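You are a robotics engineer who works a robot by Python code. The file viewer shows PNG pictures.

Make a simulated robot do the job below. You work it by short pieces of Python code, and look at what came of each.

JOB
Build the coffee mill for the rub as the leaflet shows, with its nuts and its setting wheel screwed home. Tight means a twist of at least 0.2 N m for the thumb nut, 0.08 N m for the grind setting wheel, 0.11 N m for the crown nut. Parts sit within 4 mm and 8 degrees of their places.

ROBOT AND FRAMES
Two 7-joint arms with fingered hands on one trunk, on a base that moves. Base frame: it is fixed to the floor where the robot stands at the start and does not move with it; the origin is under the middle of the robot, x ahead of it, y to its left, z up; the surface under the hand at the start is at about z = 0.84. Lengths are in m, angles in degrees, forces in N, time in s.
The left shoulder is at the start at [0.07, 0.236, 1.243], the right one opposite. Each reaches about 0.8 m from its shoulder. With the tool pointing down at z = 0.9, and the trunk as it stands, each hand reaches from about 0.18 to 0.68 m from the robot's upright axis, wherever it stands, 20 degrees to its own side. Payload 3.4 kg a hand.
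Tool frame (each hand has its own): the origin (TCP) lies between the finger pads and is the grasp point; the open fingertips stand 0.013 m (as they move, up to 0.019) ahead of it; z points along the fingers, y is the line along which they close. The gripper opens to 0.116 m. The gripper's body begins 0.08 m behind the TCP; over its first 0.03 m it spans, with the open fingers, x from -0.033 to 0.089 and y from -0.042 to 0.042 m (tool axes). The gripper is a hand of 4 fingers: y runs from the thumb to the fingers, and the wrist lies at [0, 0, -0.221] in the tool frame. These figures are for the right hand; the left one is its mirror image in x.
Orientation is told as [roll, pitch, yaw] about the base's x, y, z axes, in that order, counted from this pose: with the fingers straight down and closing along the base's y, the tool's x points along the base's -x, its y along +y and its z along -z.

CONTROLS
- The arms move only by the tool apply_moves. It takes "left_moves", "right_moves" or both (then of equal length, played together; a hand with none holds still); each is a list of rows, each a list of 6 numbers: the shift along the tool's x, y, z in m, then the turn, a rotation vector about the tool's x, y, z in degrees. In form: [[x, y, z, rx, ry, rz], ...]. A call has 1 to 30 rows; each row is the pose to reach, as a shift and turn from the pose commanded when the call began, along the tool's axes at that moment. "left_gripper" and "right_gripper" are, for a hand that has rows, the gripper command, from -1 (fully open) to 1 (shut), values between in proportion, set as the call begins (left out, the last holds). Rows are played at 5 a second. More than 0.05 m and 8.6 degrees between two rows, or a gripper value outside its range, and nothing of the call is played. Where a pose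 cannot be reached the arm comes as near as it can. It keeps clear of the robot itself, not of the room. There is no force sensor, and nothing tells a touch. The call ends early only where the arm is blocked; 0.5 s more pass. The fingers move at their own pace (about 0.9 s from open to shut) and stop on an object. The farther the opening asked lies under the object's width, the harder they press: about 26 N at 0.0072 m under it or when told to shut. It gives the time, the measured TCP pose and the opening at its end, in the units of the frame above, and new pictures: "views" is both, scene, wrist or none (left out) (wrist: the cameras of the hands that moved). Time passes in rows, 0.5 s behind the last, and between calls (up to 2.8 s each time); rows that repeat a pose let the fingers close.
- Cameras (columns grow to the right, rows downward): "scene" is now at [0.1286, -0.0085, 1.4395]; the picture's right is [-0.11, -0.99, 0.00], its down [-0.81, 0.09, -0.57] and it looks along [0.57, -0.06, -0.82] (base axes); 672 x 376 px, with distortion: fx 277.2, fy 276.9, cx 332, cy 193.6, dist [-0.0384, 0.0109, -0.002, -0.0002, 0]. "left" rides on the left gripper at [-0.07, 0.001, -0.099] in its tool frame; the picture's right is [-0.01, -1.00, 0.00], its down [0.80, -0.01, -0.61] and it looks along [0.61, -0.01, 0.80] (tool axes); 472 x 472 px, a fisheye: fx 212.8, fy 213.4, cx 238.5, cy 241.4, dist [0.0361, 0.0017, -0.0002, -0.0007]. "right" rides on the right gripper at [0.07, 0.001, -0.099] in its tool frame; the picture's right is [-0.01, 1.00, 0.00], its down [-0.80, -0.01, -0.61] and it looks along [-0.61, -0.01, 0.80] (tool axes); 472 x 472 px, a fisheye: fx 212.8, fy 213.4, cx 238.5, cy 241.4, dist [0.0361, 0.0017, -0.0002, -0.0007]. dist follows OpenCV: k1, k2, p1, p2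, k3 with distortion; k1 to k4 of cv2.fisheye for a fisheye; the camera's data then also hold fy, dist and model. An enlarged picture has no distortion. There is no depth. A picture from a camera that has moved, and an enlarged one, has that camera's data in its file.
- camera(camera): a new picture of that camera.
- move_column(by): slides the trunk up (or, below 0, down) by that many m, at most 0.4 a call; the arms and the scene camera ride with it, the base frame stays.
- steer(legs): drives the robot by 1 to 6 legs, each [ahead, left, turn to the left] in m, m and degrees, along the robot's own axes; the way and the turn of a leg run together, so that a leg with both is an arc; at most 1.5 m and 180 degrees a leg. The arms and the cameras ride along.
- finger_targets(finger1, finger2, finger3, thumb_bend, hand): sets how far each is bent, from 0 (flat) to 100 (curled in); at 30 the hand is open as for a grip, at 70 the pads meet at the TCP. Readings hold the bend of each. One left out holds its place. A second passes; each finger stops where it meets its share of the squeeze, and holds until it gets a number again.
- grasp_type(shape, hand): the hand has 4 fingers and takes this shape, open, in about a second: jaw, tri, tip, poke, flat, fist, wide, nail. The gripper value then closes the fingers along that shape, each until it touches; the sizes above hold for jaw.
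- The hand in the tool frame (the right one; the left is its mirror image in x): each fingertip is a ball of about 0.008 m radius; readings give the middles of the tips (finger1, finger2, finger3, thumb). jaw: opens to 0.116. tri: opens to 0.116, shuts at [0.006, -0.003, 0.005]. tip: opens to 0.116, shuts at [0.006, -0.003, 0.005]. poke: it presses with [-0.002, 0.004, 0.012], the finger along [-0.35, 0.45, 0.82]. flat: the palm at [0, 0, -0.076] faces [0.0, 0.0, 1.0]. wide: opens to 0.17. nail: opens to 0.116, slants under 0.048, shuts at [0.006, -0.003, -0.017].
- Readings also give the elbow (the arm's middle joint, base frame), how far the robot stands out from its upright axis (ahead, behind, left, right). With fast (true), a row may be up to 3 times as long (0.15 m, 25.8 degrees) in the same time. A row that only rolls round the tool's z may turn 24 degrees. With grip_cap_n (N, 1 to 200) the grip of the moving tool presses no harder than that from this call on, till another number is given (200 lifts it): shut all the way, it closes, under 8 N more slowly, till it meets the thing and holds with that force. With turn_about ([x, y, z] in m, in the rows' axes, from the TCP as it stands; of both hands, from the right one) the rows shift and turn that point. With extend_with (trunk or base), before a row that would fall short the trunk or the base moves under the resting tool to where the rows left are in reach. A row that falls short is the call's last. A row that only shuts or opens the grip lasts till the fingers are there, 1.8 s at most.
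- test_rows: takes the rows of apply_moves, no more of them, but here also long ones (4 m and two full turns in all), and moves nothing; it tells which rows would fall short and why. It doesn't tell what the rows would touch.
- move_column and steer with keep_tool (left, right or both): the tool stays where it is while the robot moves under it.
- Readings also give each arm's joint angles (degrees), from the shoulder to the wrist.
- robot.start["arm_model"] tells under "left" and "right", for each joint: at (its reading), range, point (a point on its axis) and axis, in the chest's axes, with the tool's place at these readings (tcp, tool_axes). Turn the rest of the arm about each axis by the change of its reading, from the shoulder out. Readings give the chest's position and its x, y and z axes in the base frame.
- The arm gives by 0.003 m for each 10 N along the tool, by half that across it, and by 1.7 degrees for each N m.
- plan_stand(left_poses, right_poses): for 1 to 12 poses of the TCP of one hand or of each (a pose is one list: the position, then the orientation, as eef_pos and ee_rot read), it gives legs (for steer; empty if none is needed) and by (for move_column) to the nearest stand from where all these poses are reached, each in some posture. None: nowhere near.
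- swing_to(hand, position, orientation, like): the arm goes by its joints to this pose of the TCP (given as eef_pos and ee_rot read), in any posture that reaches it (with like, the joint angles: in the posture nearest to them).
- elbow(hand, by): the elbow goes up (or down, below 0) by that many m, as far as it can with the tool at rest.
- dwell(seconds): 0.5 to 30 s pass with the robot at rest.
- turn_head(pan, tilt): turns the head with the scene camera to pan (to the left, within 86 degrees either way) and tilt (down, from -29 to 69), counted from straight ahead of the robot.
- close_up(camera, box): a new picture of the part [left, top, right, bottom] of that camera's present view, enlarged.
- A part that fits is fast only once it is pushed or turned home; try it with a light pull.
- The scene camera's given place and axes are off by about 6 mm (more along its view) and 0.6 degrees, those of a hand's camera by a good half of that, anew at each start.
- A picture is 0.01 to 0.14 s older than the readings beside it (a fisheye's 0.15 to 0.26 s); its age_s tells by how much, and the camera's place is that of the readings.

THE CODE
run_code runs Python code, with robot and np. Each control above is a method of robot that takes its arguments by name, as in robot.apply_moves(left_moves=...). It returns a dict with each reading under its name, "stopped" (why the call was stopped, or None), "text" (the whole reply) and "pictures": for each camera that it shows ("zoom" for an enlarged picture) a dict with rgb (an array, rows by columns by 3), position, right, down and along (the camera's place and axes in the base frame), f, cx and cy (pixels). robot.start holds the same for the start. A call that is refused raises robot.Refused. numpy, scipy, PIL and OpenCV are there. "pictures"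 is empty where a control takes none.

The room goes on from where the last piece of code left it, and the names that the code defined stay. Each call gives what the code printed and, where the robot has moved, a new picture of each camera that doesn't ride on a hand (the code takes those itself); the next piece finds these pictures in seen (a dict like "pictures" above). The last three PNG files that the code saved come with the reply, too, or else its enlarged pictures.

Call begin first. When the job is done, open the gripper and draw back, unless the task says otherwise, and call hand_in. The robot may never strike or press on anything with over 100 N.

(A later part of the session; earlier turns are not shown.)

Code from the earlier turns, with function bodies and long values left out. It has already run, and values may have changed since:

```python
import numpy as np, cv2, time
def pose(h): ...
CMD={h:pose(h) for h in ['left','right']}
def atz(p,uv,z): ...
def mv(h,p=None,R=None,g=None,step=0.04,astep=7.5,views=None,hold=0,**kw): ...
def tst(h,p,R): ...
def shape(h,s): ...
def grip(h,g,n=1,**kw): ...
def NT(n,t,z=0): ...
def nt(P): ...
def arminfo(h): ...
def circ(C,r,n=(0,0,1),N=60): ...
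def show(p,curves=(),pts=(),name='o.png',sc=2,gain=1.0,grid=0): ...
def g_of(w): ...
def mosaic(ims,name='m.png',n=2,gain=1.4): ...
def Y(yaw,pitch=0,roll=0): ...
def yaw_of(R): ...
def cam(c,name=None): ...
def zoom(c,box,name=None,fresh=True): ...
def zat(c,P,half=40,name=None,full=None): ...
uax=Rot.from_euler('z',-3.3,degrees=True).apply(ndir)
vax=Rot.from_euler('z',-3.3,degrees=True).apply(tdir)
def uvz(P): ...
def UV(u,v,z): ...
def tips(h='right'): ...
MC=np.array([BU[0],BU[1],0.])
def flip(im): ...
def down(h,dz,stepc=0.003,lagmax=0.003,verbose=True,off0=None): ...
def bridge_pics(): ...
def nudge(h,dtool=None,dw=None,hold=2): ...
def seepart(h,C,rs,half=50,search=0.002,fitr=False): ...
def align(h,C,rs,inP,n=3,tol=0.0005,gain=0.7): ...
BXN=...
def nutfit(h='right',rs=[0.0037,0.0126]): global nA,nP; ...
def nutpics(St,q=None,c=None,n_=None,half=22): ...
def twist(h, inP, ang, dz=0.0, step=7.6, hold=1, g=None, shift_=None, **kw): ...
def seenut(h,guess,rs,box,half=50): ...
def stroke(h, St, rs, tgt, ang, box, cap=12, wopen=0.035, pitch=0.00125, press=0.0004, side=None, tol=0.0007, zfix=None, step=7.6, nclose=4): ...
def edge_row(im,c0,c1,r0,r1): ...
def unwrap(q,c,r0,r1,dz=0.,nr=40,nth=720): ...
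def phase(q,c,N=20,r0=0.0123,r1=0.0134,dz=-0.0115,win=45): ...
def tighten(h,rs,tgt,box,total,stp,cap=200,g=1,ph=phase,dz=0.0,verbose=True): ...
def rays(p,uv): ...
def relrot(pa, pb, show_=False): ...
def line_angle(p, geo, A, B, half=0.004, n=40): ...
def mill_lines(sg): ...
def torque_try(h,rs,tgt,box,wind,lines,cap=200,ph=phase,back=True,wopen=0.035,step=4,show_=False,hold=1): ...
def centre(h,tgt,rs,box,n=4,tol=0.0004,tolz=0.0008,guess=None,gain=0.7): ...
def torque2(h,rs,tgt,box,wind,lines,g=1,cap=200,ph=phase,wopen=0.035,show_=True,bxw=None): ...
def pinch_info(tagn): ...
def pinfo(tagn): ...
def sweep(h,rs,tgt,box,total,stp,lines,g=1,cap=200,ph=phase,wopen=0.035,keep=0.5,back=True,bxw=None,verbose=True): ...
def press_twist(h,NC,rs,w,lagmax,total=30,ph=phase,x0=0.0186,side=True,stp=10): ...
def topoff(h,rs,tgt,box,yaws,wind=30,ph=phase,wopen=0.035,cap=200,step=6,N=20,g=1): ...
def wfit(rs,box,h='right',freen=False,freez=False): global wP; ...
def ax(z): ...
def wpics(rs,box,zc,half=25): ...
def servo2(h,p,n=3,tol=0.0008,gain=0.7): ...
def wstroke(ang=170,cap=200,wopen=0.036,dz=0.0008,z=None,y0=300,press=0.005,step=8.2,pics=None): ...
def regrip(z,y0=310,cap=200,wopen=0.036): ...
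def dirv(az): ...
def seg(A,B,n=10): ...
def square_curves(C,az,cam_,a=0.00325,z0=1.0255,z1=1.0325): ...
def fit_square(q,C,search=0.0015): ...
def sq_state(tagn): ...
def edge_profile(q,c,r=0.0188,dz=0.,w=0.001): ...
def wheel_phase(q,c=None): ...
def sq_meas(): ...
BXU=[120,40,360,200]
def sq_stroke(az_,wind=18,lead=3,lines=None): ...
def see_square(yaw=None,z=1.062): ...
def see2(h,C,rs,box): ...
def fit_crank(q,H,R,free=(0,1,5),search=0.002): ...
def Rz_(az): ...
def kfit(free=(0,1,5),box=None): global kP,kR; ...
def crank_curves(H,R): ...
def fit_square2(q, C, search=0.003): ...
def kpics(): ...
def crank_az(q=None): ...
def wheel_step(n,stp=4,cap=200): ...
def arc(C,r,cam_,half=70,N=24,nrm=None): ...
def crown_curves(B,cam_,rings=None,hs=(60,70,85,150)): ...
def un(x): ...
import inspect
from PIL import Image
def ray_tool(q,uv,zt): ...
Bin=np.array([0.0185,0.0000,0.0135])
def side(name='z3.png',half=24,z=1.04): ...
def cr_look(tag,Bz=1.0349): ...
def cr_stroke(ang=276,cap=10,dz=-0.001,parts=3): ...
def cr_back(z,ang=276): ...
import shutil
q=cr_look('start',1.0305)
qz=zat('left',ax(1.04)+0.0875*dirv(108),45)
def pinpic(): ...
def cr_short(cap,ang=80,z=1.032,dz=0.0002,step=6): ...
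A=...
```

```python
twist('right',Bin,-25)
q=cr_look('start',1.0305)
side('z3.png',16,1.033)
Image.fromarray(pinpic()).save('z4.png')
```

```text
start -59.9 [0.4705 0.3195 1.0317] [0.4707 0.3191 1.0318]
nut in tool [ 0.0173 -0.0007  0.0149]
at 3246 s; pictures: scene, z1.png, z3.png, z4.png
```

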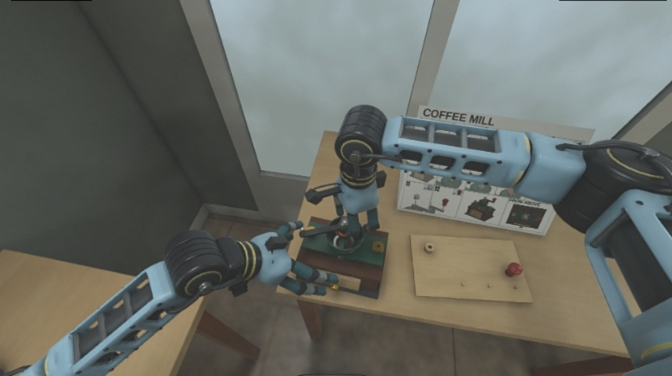

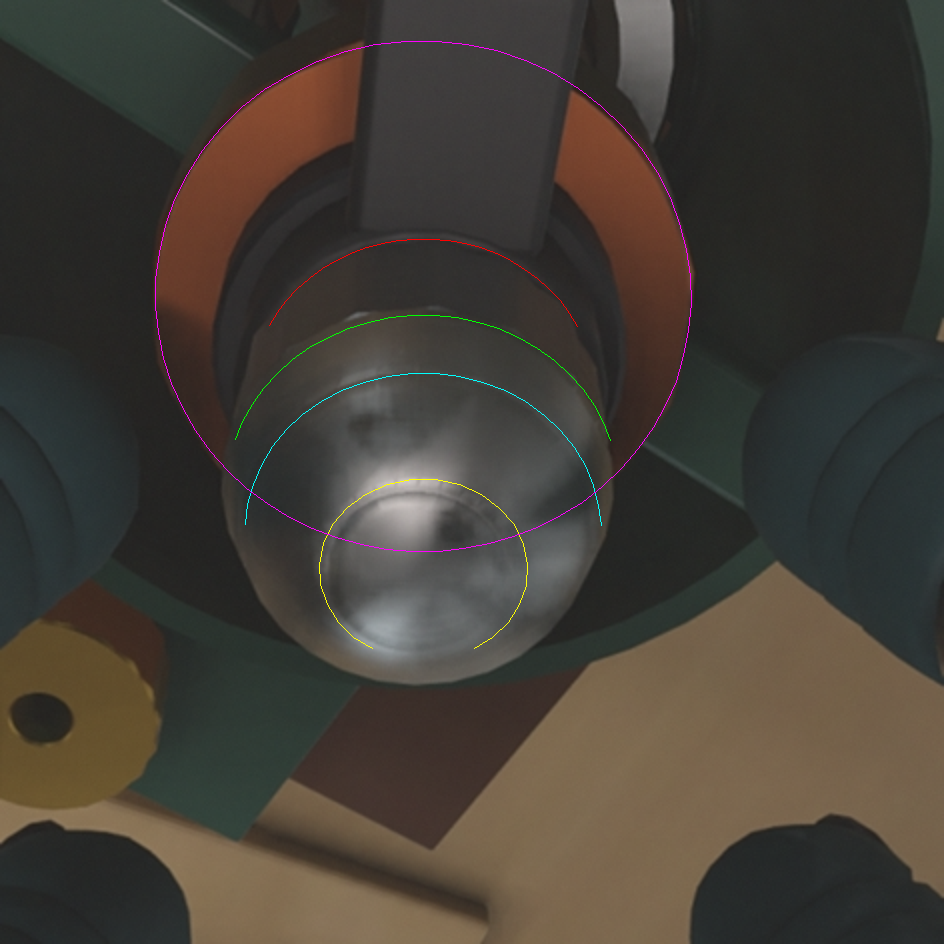

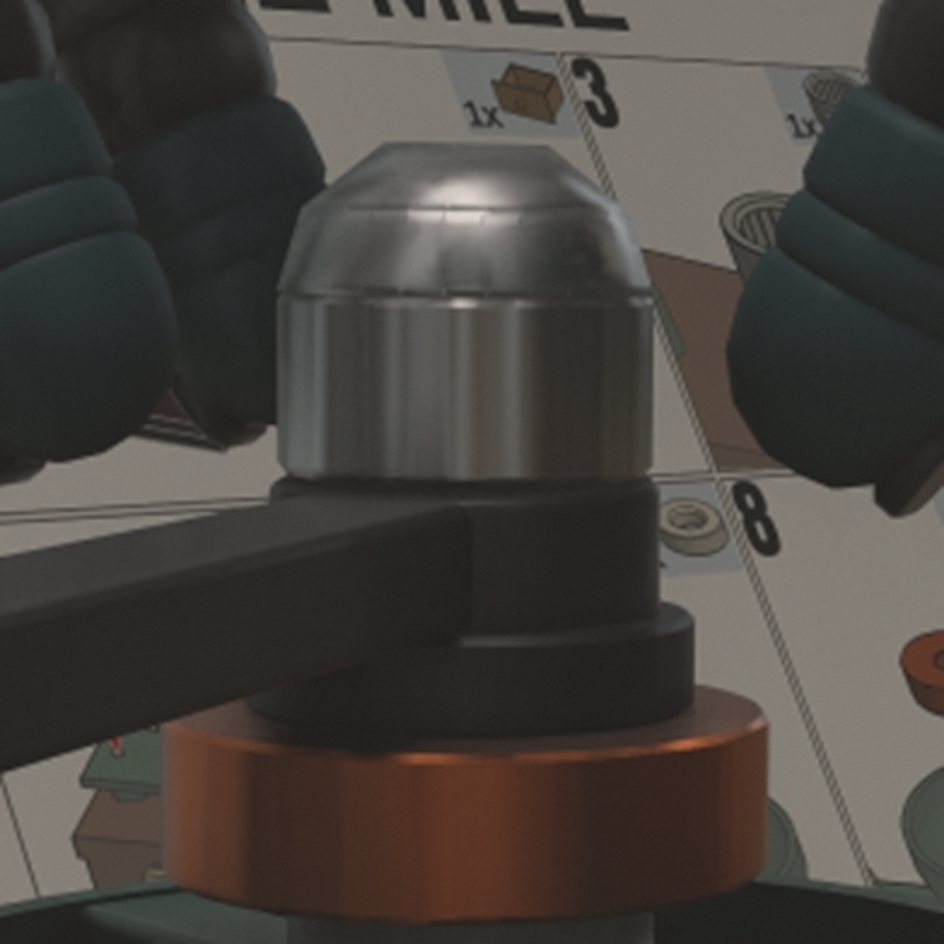

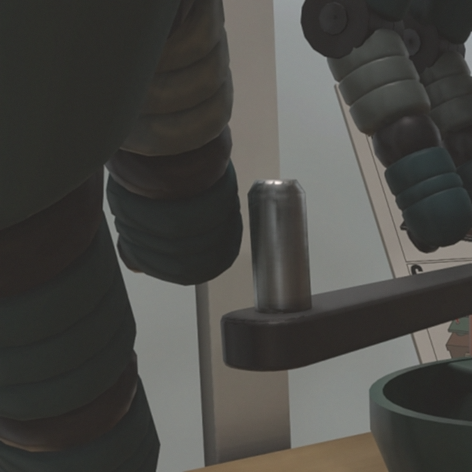

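```python
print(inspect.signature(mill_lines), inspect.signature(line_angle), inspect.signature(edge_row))
nudge('right',dtool=np.array([-0.0013,-0.0011,0]))
robot.dwell(seconds=0.6)
A=[zoom('right',BXN)['rgb'],side(None,16,1.033),pinpic()]
grip('right',1,5,grip_cap_n=200)
robot.dwell(seconds=0.6)
A+=[zoom('right',BXN)['rgb'],side(None,16,1.033),pinpic()]
twist('right',Bin,-30,dz=0.0003,step=4)
robot.dwell(seconds=0.8)
A+=[zoom('right',BXN)['rgb'],side(None,16,1.033),pinpic()]
qL=zoom('right',BXU); fL=cam('right'); yl=yaw_of(pose('right')[1])%360
lL=cam('left')
grip('right',g_of(0.036),3)
robot.dwell(seconds=0.8)
qR=zoom('right',BXU); fR=cam('right'); yr=yaw_of(pose('right')[1])%360
lR=cam('left')
A+=[zoom('right',BXN)['rgb'],side(None,16,1.033),pinpic()]
print(yl,yr)
mosaic(A,'m.png',n=3)
mosaic([qL['rgb'],qR['rgb']],'m2.png',n=2)
```

```text
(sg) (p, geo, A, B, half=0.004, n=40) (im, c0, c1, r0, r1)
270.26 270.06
at 3256 s; pictures: scene, m.png, m2.png
```

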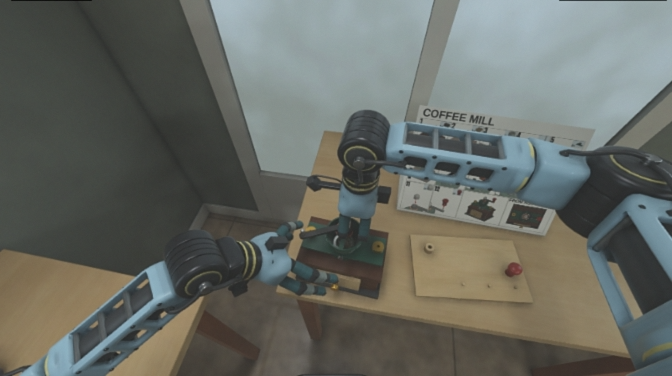

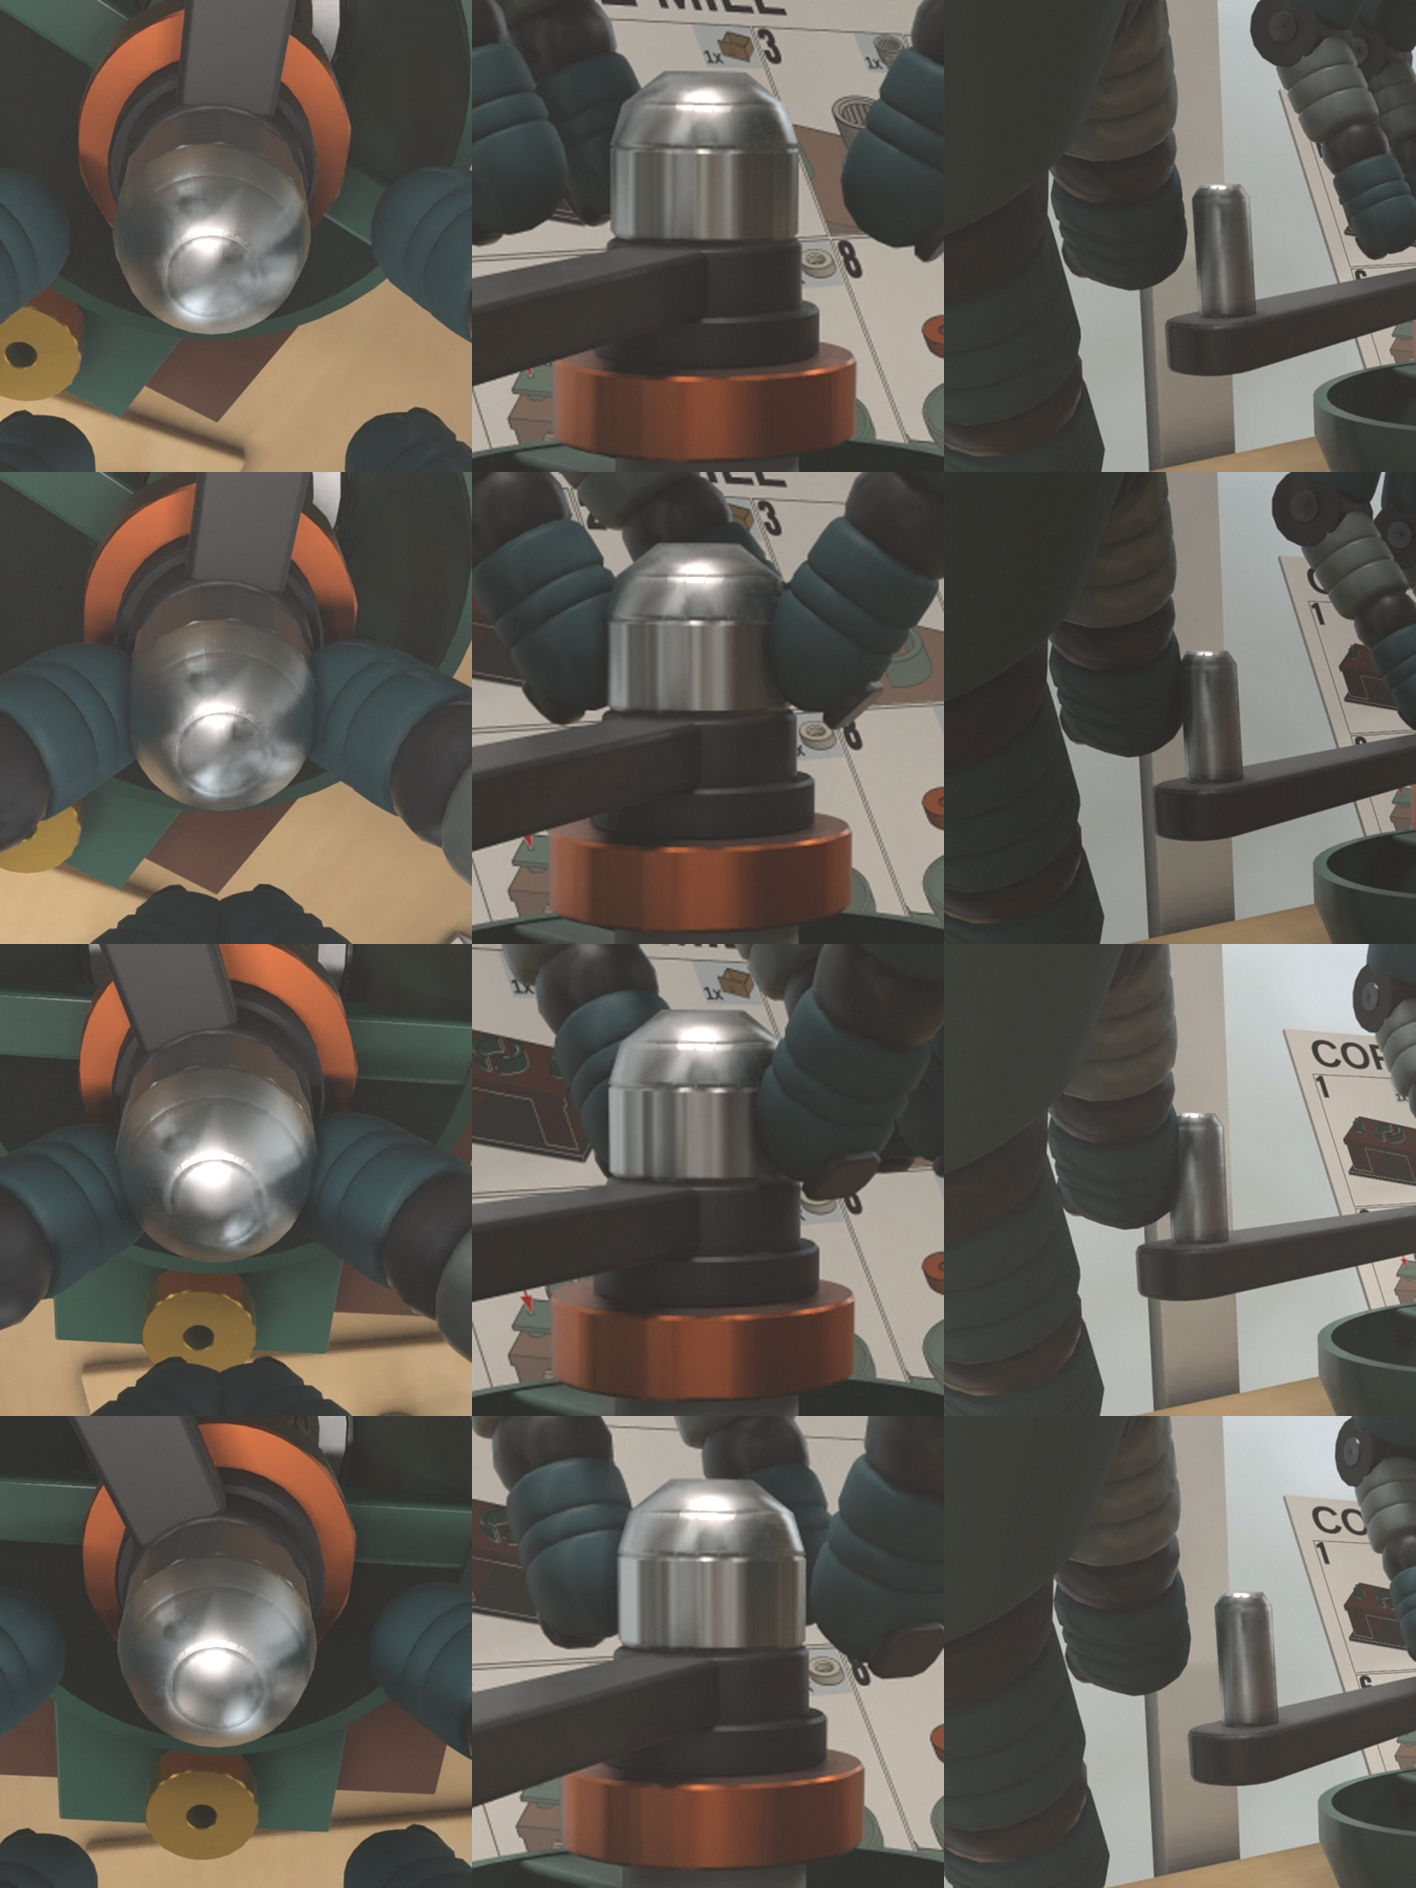

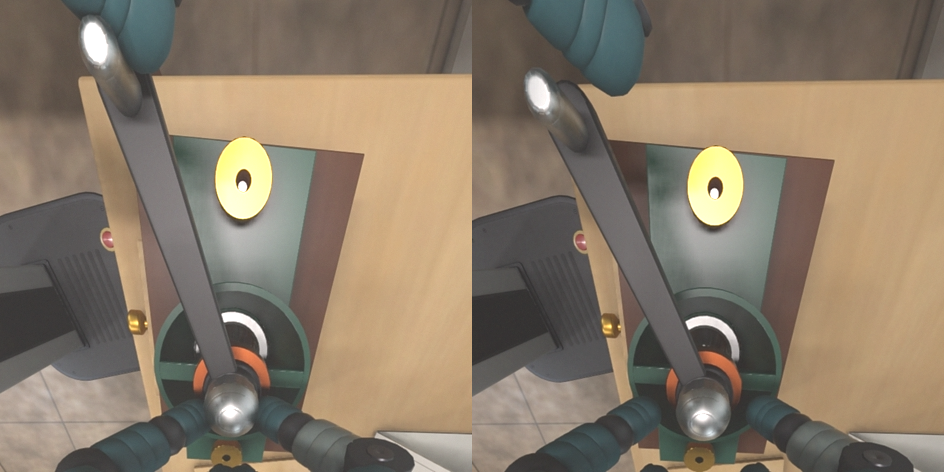

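```python
import cv2
from scipy.optimize import least_squares
from scipy.spatial.transform import Rotation as Rot_
def edge_pts(q,A_,B_,half=8,n=40):
    g=cv2.GaussianBlur(q['rgb'].astype(np.float32).sum(2),(0,0),1.0)
    A_=np.array(A_,float);B_=np.array(B_,float); d=(B_-A_)/np.linalg.norm(B_-A_); nn=np.array([-d[1],d[0]])
    out=[]
    s=np.arange(-half,half+0.01,0.25)
    for t_ in np.linspace(0,1,n):
        c=A_+(B_-A_)*t_; P=c+s[:,None]*nn
        v=cv2.remap(g,P[:,0].astype(np.float32)[None],P[:,1].astype(np.float32)[None],cv2.INTER_CUBIC)[0]
        dv=np.abs(np.gradient(v)); k=dv.argmax(); lo=max(k-6,0); hi=min(k+7,len(s)); w=dv[lo:hi]**2
        out.append(c+nn*(s[lo:hi]*w).sum()/w.sum())
    return np.array(out)
def line_az(qgeo,pts,z):
    W=np.array([atz(qgeo,u,z) for u in pts])[:,:2]
    for it in range(3):
        c=W.mean(0); u,s_,vt=np.linalg.svd(W-c); r=(W-c)@vt[1]
        W=W[np.abs(r)<2.2*r.std()+1e-6]
    d=vt[0]; return (np.degrees(np.arctan2(d[1],d[0])))%180, r.std()*1e3
for nm,Aa,Bb,z in [('table side',(190,78),(465,76),0.84),('housing side',(180,140),(355,156),0.955),('housing back',(360,175),(316,350),0.955)]:
    a1=line_az(qR,edge_pts(qL,Aa,Bb,10),z); a2=line_az(qR,edge_pts(qR,(Aa[0],Aa[1]+4),(Bb[0],Bb[1]+4),10),z)
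    print(nm,a1,a2,'twist',round(a2[0]-a1[0],3))
```

```text
table side (np.float64(158.64196076118702), np.float64(0.04126783520035765)) (np.float64(158.91491250905435), np.float64(0.04385184664834516)) twist 0.273
housing side (np.float64(154.6651601936585), np.float64(0.20536645927223868)) (np.float64(154.96511842122584), np.float64(0.17162055634882556)) twist 0.3
housing back (np.float64(64.6667709301069), np.float64(0.04349563638391787)) (np.float64(64.93675149369075), np.float64(0.032086622045903866)) twist 0.27
at 3256 s; pictures: none, as the robot has not moved
```

```python
def twist_meas(qL,qR):
    o=[]
    for nm,Aa,Bb,z in [('table side',(190,80),(465,78),0.84),('housing back',(360,177),(316,352),0.955)]:
        a1=line_az(qR,edge_pts(qL,Aa,Bb,14),z); a2=line_az(qR,edge_pts(qR,Aa,Bb,14),z)
        o.append((round(a2[0]-a1[0],3),round(a1[1],2),round(a2[1],2)))
    return o
REL=[zoom('right',[208,165,268,225])]
A=[]
for wind in (40,40):
    twist('right',Bin,wind)
    robot.dwell(seconds=0.5)
    A.append(zoom('right',BXN)['rgb'])
    grip('right',1,5,grip_cap_n=200)
    twist('right',Bin,-wind,dz=0.0,step=4)
    robot.dwell(seconds=0.8)
    A+=[zoom('right',BXN)['rgb'],side(None,16,1.033),pinpic()]
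    qL=zoom('right',BXU); yl=yaw_of(pose('right')[1])%360
    grip('right',g_of(0.036),3)
    robot.dwell(seconds=0.8)
    qR=zoom('right',BXU); yr=yaw_of(pose('right')[1])%360
    REL.append(zoom('right',[208,165,268,225]))
    print(round(yl-yr,2),twist_meas(qL,qR))
mosaic(A,'m.png',n=4)
mosaic([r_q['rgb'] for r_q in REL],'m2.png',n=3,gain=2)
```

```text
warning: picture pose and reading differ [ 0.0042 -0.0072 -0.0018]
warning: picture pose and reading differ [ 0.0042 -0.0072 -0.0018]
warning: picture pose and reading differ [ 0.0038 -0.0072 -0.0015]
warning: picture pose and reading differ [ 0.0038 -0.0072 -0.0015]
-0.7 [(np.float64(0.597), np.float64(4.06), np.float64(0.05)), (np.float64(-0.851), np.float64(0.02), np.float64(3.86))]
0.2 [(np.float64(0.076), np.float64(0.04), np.float64(0.05)), (np.float64(5.961), np.float64(4.25), np.float64(4.78))]
at 3278 s; pictures: scene, m.png, m2.png
```

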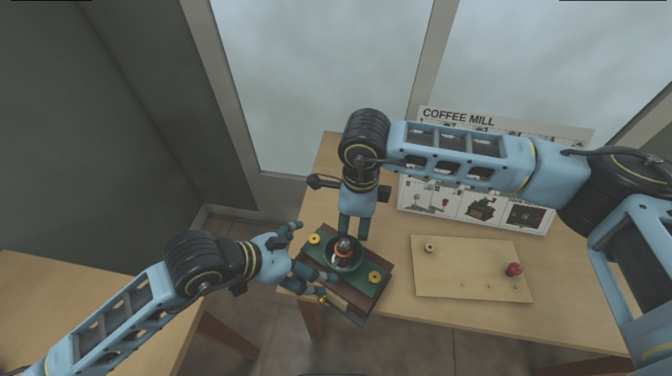

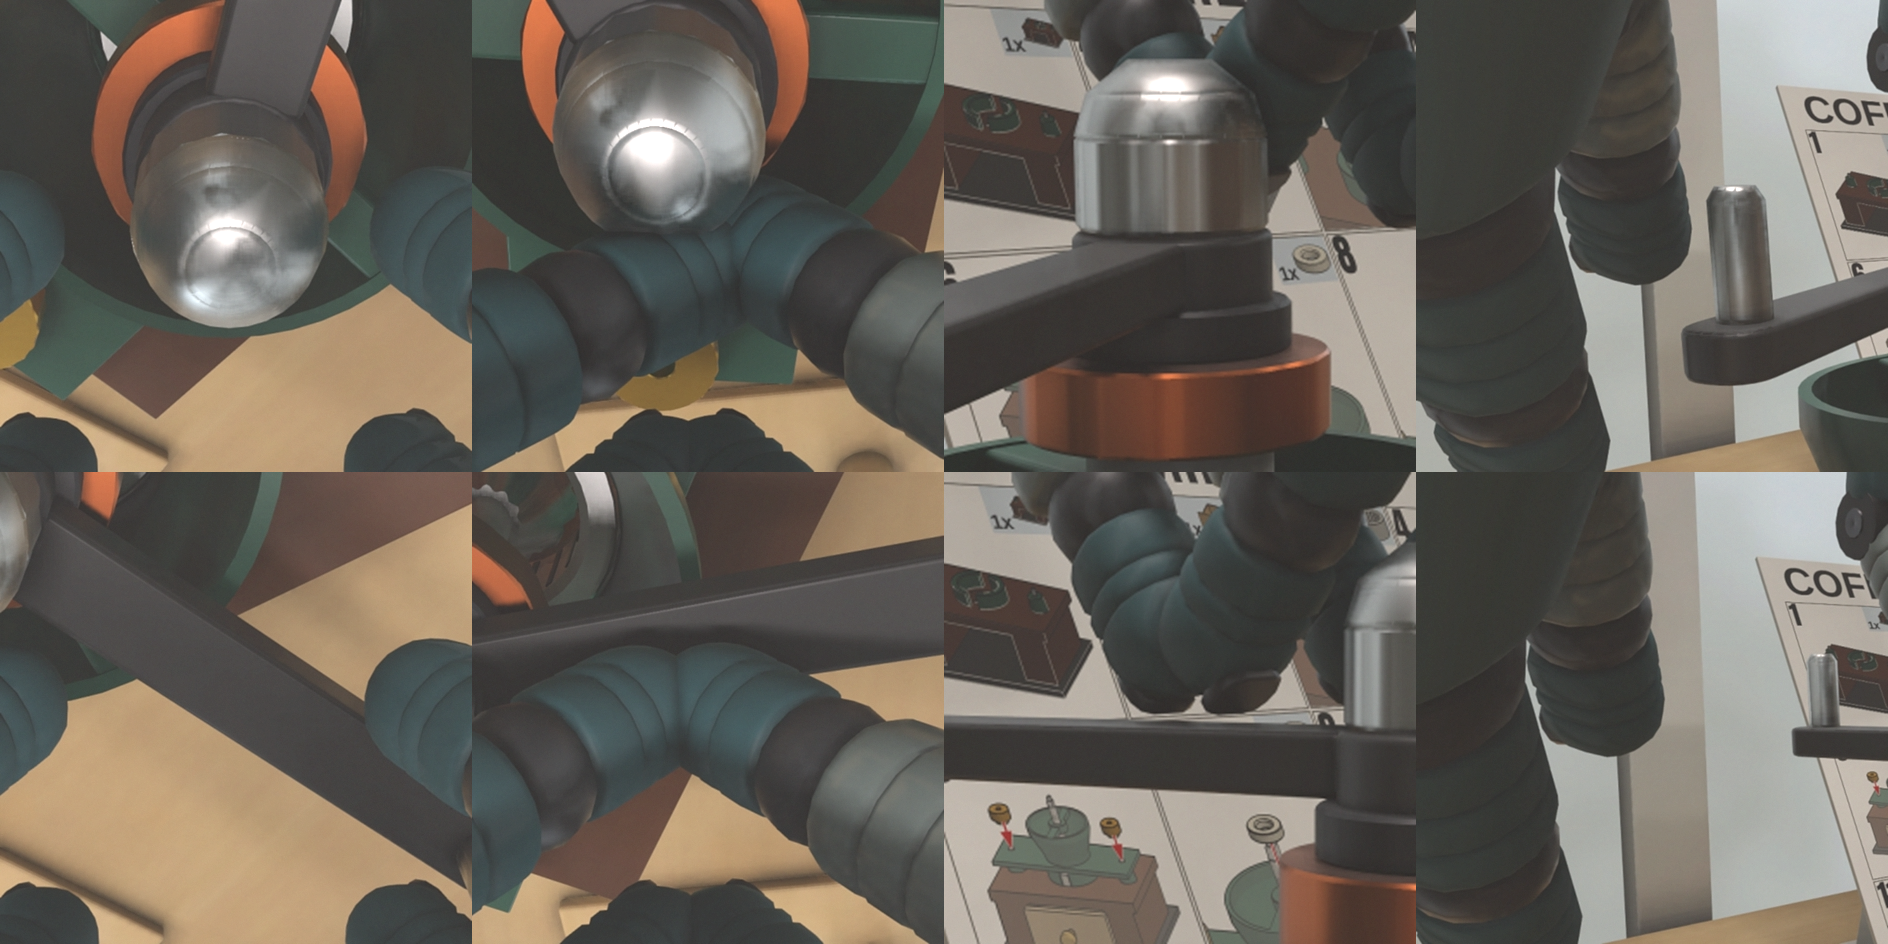

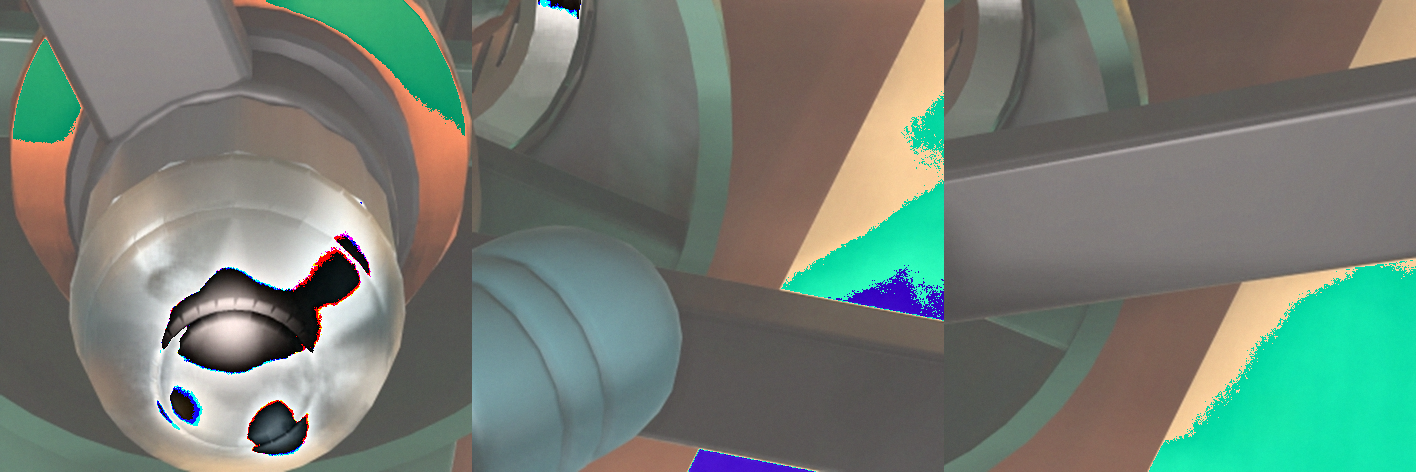

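```python
qs=zoom('scene',[250,180,430,340]); Image.fromarray(qs['rgb']).resize((qs['rgb'].shape[1]*2,qs['rgb'].shape[0]*2),Image.BICUBIC).save('s.png')
qr=cam('right'); ql=cam('left')
show(qr,name='r.png',gain=1.3); Image.fromarray(flip(ql['rgb'])).resize((944,944),Image.BICUBIC).save('l.png')
print(arminfo('right'),arminfo('left')); tips('right'); tips('left')
```

```text
tcp [0.4699 0.2987 1.0469] wrist [0.4675 0.2984 1.2687] elbow [ 0.4174 -0.0022  1.2769] clr 0.381 [78.6, 27.7, -87.6, 103.3, -100.7, 89.2, -94.0]
tcp [0.3895 0.3774 1.0307] wrist [0.283  0.4939 1.1878] elbow [0.0588 0.6843 1.1078] clr 0.574 [-0.5, 40.6, -32.9, 139.0, -141.4, 64.8, 85.2]
None None
right w 0.0362 [57.0, 58.0, 58.0, 57.0] [[0.0184, 0.0272, 0.0043], [-0.0187, 0.0266, 0.0059], [-0.0195, -0.0267, 0.0043], [0.019, -0.0273, 0.0047]]
left w 0.1155 [30.0, 30.0, 30.0, 27.0] [[-0.0182, 0.0664, 0.0049], [0.0189, 0.0658, 0.0057], [0.0194, -0.0661, 0.0039], [-0.0179, -0.066, 0.0054]]
at 3278 s; pictures: s.png, r.png, l.png
```

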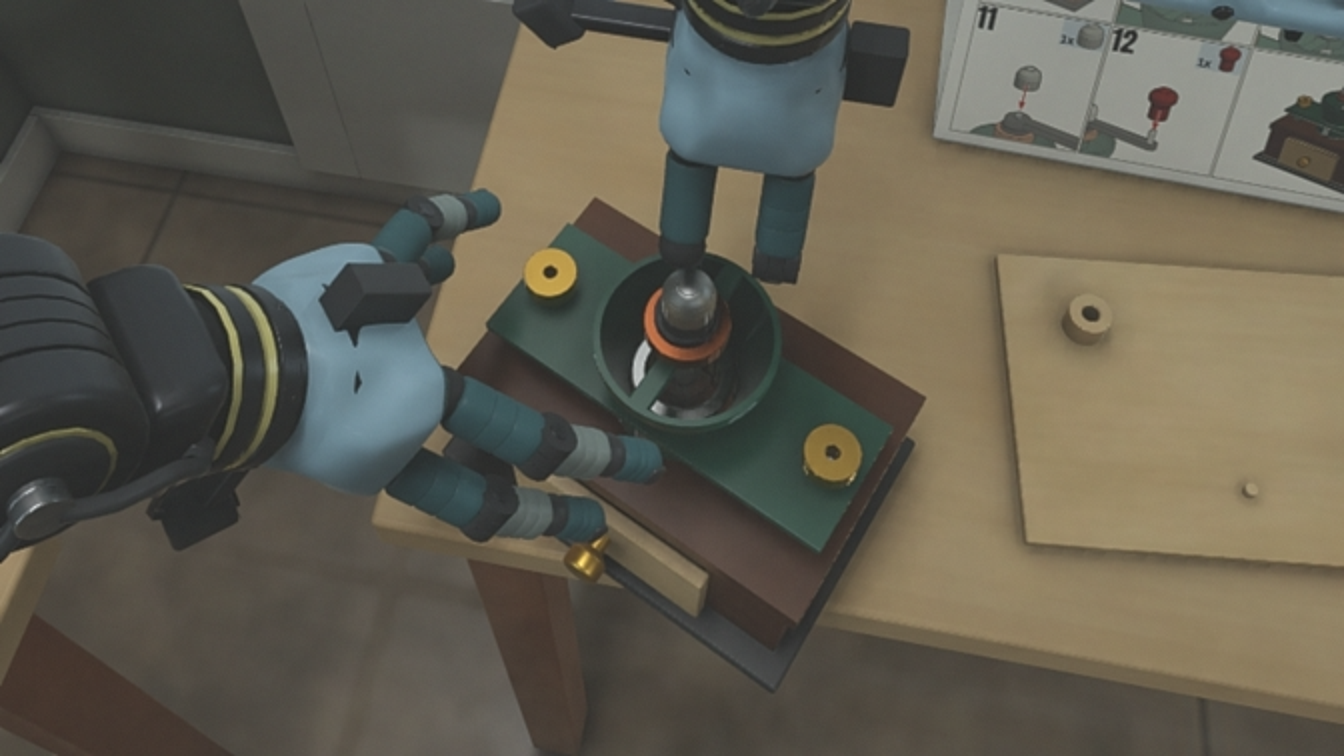

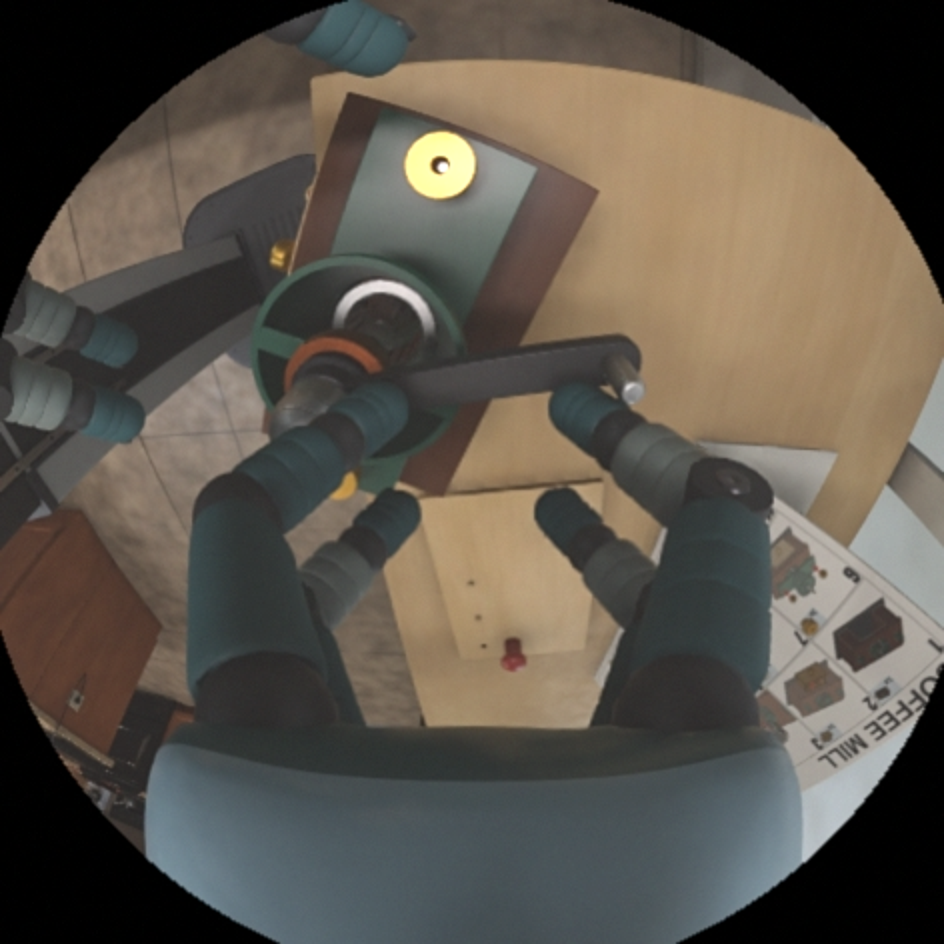

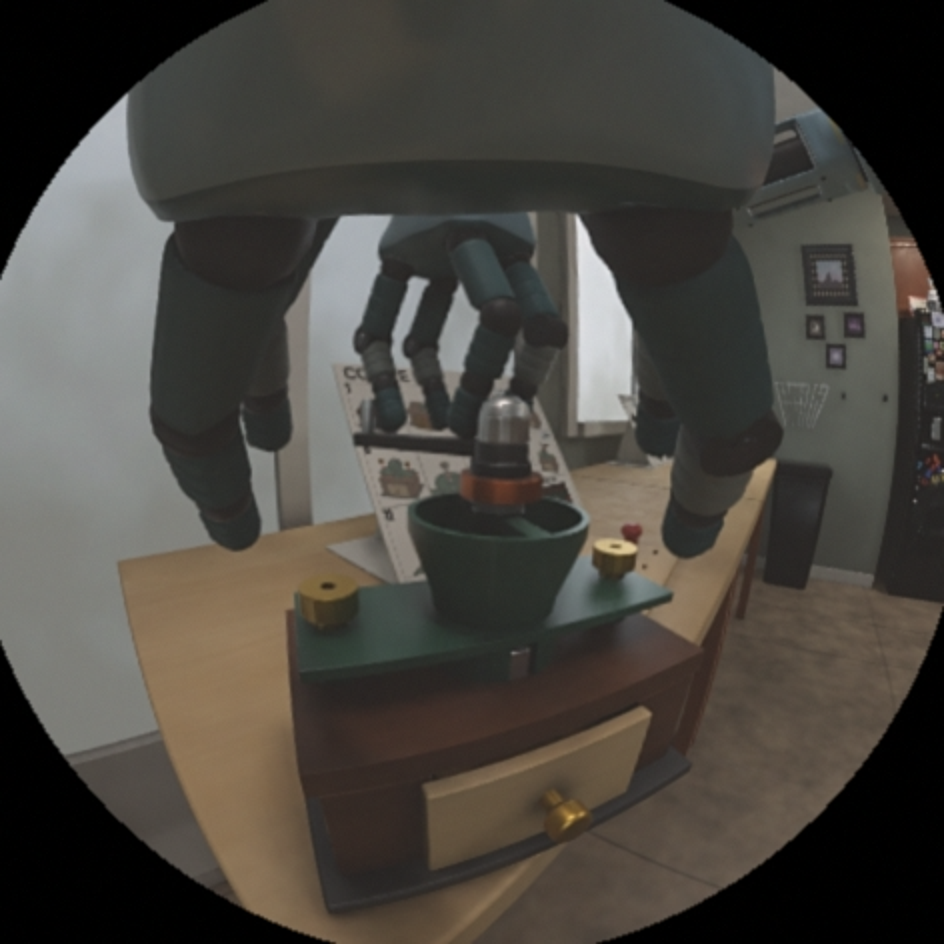

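```python
p,R=CMD['right']
mv('right',p+np.array([0,0,0.05]),R,step=0.012)
robot.dwell(seconds=0.7)
qr=cam('right')
show(qr,[circ(ax(1.001),0.042)],name='r.png',gain=1.3)
qz=zoom('right',[110,60,350,300]); show(qz,name='z1.png',gain=1.3,grid=50)
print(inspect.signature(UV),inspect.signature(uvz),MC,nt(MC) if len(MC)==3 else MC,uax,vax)
```

```text
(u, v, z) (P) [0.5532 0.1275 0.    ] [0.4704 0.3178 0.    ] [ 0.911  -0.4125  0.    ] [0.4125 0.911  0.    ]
at 3281 s; pictures: scene, r.png, z1.png
```

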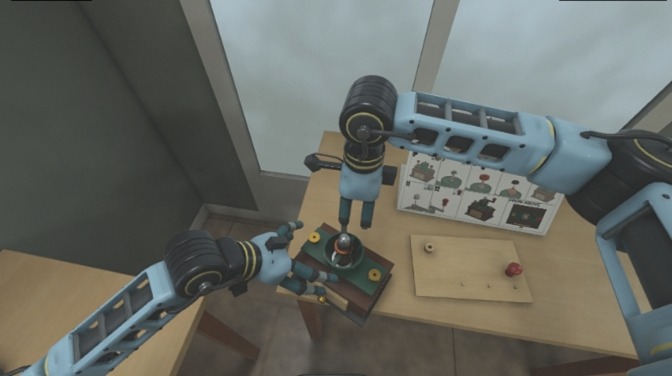

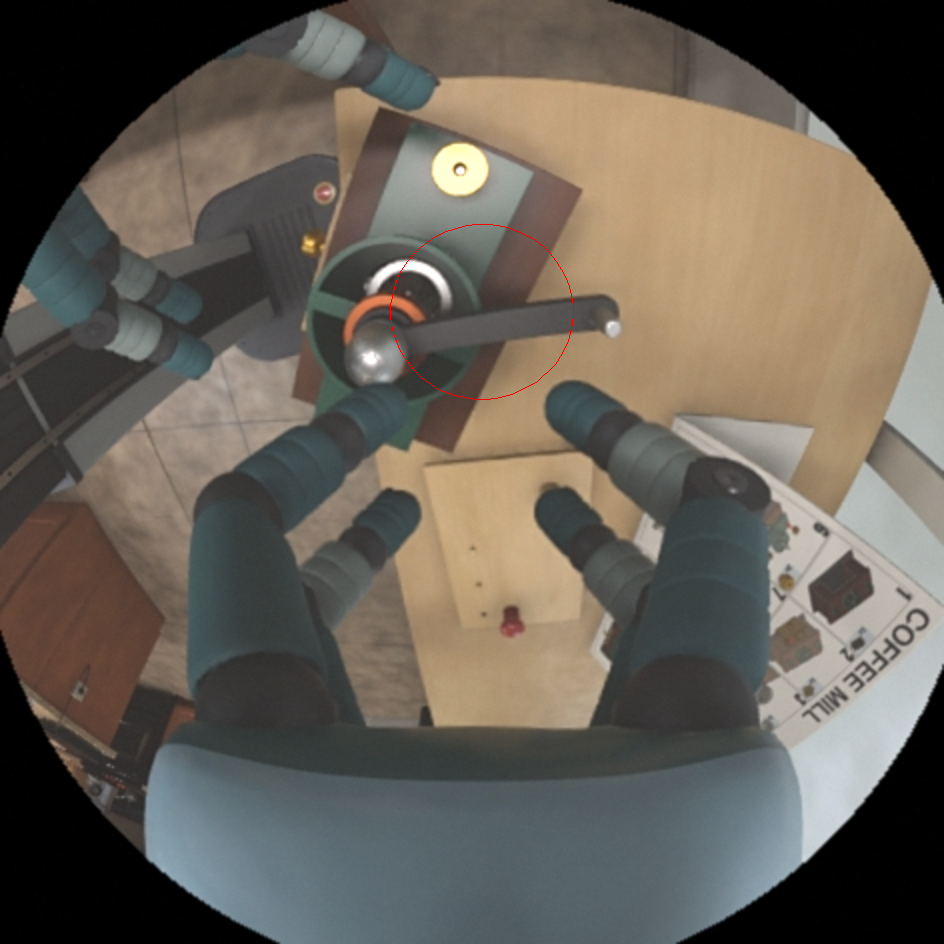

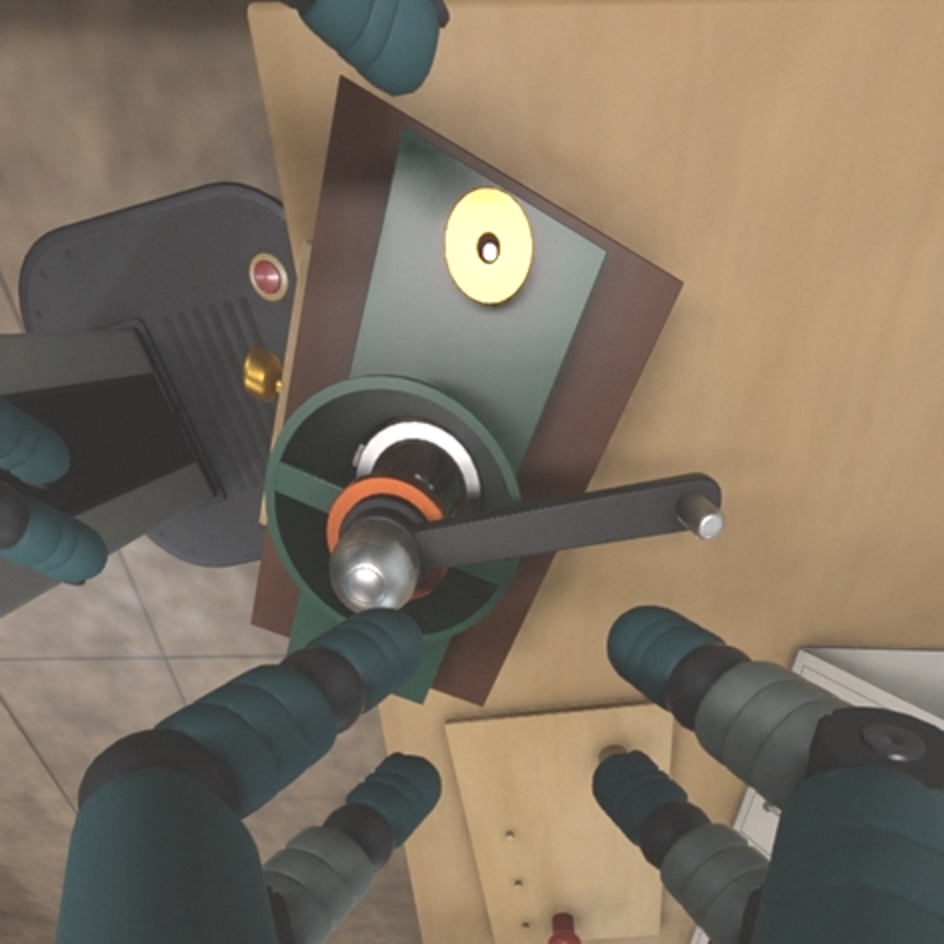

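```python
cs=[(341,75),(683,284),(486,706),(251,624)]
for z in (0.92,0.93,0.94):
    W=np.array([nt(atz(qz,(a/2,b/2),z)) for a,b in cs]); print(z,W[:,:2].tolist(),W.mean(0), np.linalg.norm(W[0]-W[1]),np.linalg.norm(W[1]-W[2]), np.degrees(np.arctan2(*(W[1]-W[2])[[1,0]])))
print('thumb nut',nt(atz(qz,(489/2,245/2),0.973)))
rim=[(267,490),(300,402),(385,375),(470,410),(521,510),(498,590)]
W=np.array([nt(atz(qz,(a/2,b/2),1.001))[:2] for a,b in rim])
r=least_squares(lambda c:np.linalg.norm(W-c[:2],axis=1)-c[2],[0.44,0.32,0.042]); print('rim',r.x)
print('table corner',nt(atz(qz,(248/2,3/2),0.84)), 'pin',nt(atz(qz,(709/2,525/2),1.0505)))
qs=zoom('scene',[250,180,430,340])
for nm,uv,z in [('base FR',(775,688),0.84),('base RR',(914,443),0.845),('house FR',(797,622),0.93),('house RR',(926,397),0.93),('house RL',(596,198),0.93)]:
    print(nm,nt(atz(qs,(uv[0]/2,uv[1]/2),z)))
print([ (np.round(a,4),np.round(b,4)) for a,b in mill_lines(1)] if True else '')
```

```text
0.92 [[0.41448293423543114, 0.43239970674409295], [0.5327853589420254, 0.3788705488320413], [0.4502422682493336, 0.19103670861978286], [0.3298159752815694, 0.24384116902153843]] [0.4318 0.3115 0.92  ] 0.12984927584793363 0.2051704495047622 66.27703760590555
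0.93 [[0.4164637456575857, 0.4300961748381169], [0.5304524628989035, 0.37851887149428615], [0.45091917312458796, 0.1975340898771048], [0.33488403105908976, 0.2484131206386829]] [0.4332 0.3136 0.93  ] 0.1251145310447297 0.1976892393615395 66.27703760590553
0.94 [[0.41844455707974, 0.4277926429321408], [0.5281195668557814, 0.378167194156531], [0.45159607799984225, 0.20403147113442668], [0.33995208683661, 0.2529850722558272]] [0.4345 0.3157 0.94  ] 0.12037978624152587 0.19020802921831684 66.27703760590553
thumb nut [0.4619 0.3867 0.973 ]
rim [0.4292 0.3165 0.041 ]
table corner [0.3657 0.47   0.84  ] pin [0.5164 0.328  1.0505]
base FR [0.3252 0.2528 0.84  ]
base RR [0.4602 0.1923 0.845 ]
house FR [0.3331 0.2519 0.93  ]
house RR [0.4484 0.2005 0.93  ]
house RL [0.5312 0.3817 0.93  ]
[(array([0.6048, 0.1591, 0.9545]), array([0.6184, 0.1891, 0.9545])), (array([0.5428, 0.1871, 0.9545]), array([0.5564, 0.2172, 0.9545])), (array([0.6298, 0.1367, 0.929 ]), array([0.6484, 0.1777, 0.929 ])), (array([0.5159, 0.1883, 0.929 ]), array([0.5345, 0.2293, 0.929 ]))]
at 3281 s; pictures: 5391_zoom.png
```

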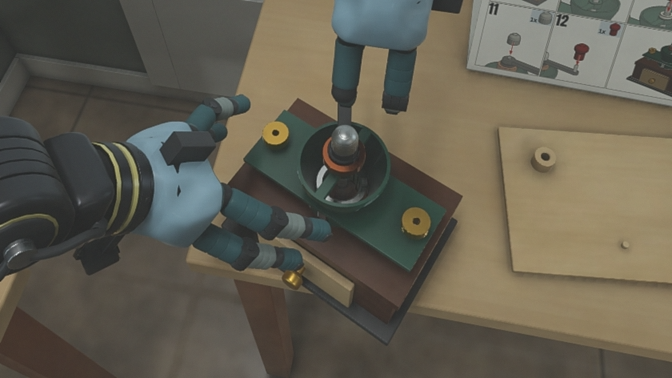

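```python
p,R=CMD['left']
mv('left',p+np.array([0,0,0.04])+0.02*dirv(131),R,step=0.015)
mv('left',NT(0.36,0.47,1.10),Y(125,42),step=0.02)
arminfo('left')
p,R=CMD['right']
mv('right',NT(0.43,0.22,1.12),Y(230,0),step=0.03)
shape('right','tri')
for w in (0.06,0.04,0.03,0.02,0.01):
    grip('right',g_of(w),2,grip_cap_n=10); tips('right')
q=zoom('right',[150,140,330,320]); show(q,name='z1.png',gain=1.3)
```

```text
STOPPED/SHORT None {'left hand out of reach, approached as far as the arm can': 'row 3 (row 3: joint 4 at its end (1 is at the shoulder); short by 0.009 m and 0.0 degrees)', "left joints allow a turn about the tool's z of": [290.0, -120.0]}
Traceback (most recent call last):
  File "code291", line 2, in <module>
    mv('left',p+np.array([0,0,0.04])+0.02*dirv(131),R,step=0.015)
    ~~^^^^^^^^^^^^^^^^^^^^^^^^^^^^^^^^^^^^^^^^^^^^^^^^^^^^^^^^^^^
  File "code11", line 21, in mv
    print('STOPPED/SHORT',r['stopped'],extra(r)); CMD[h]=pose(h); raise RuntimeError('move short')
                                                                  ^^^^^^^^^^^^^^^^^^^^^^^^^^^^^^^^
RuntimeError: move short
at 3282 s; pictures: scene
```

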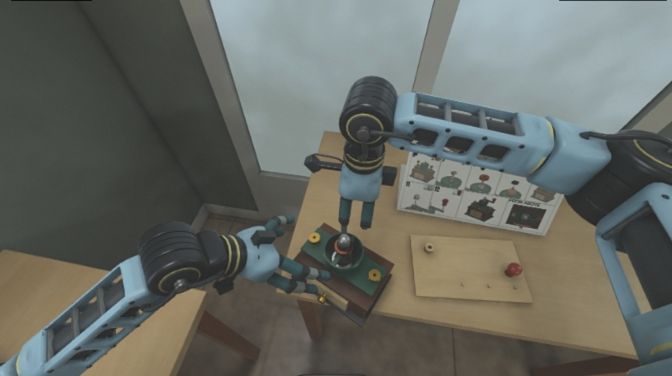

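```python
arminfo('left')
print(tst('left',NT(0.41,0.50,1.07),Y(115,35)))
```

```text
tcp [0.3803 0.3897 1.065 ] wrist [0.2723 0.5059 1.2206] elbow [0.0587 0.6997 1.1221] clr 0.602 [0.4, 44.3, -28.7, 144.3, -136.5, 67.9, 87.8]
every row is in reach
left fingertips at the last pose, as now bent (base frame): [[0.496, 0.328, 1.053], [0.498, 0.297, 1.075], [0.63, 0.306, 1.076], [0.628, 0.336, 1.054]]
{'stopped': None, 'text': 'every row is in reach\nleft fingertips at the last pose, as now bent (base frame): [[0.496, 0.328, 1.053], [0.498, 0.297, 1.075], [0.63, 0.306, 1.076], [0.628, 0.336, 1.054]]', 'every row is in reach': '', 'left fingertips at the last pose, as now bent (base frame)': [[0.496, 0.328, 1.053], [0.498, 0.297, 1.075], [0.63, 0.306, 1.076], [0.628, 0.336, 1.054]], 'pictures': {}}
at 3282 s; pictures: scene
```

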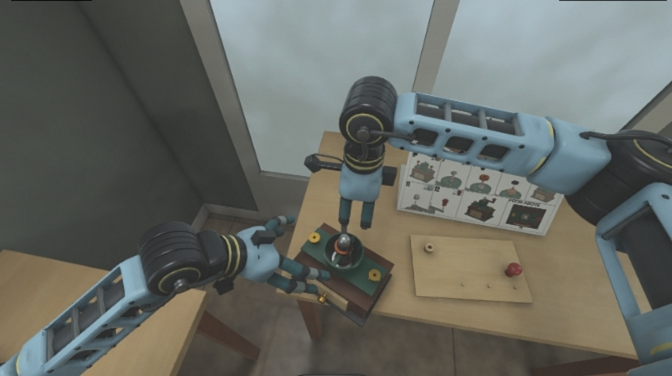

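```python
mv('left',NT(0.41,0.50,1.07),Y(115,35),step=0.025)
arminfo('left')
mv('right',NT(0.43,0.22,1.12),Y(230,0),step=0.03)
shape('right','tri')
for w in (0.06,0.04,0.03,0.02,0.01):
    grip('right',g_of(w),2,grip_cap_n=10); tips('right')
q=zoom('right',[150,140,330,320]); show(q,name='z1.png',gain=1.3)
```

```text
tcp [0.41   0.5002 1.0684] wrist [0.3535 0.6152 1.2515] elbow [0.0886 0.7456 1.1755] clr 0.625 [13.4, 55.6, -18.7, 126.2, -100.0, 77.8, 56.7]
right w 0.0592 [50.0, 50.0, 50.0, 49.0] [[0.0183, 0.0373, 0.0046], [-0.0189, 0.0387, 0.0056], [-0.0193, -0.0369, 0.0045], [0.0188, -0.038, 0.0057]]
right w 0.0392 [56.0, 56.0, 56.0, 57.0] [[0.0194, 0.0278, 0.0059], [-0.0188, 0.028, 0.0058], [-0.0194, -0.028, 0.0049], [0.0189, -0.0269, 0.005]]
right w 0.0281 [61.0, 62.0, 61.0, 60.0] [[0.019, 0.0211, 0.0039], [-0.0195, 0.0208, 0.0042], [-0.0196, -0.0206, 0.004], [0.0187, -0.0225, 0.0049]]
right w 0.0194 [64.0, 64.0, 64.0, 63.0] [[0.0194, 0.0172, 0.0041], [-0.0188, 0.0169, 0.0043], [-0.0186, -0.017, 0.0043], [0.0192, -0.0177, 0.0046]]
right w 0.0098 [67.0, 67.0, 67.0, 67.0] [[0.0188, 0.0121, 0.0046], [-0.019, 0.0119, 0.0035], [-0.0188, -0.0126, 0.0044], [0.0186, -0.0121, 0.0039]]
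at 3293 s; pictures: scene, z1.png
```

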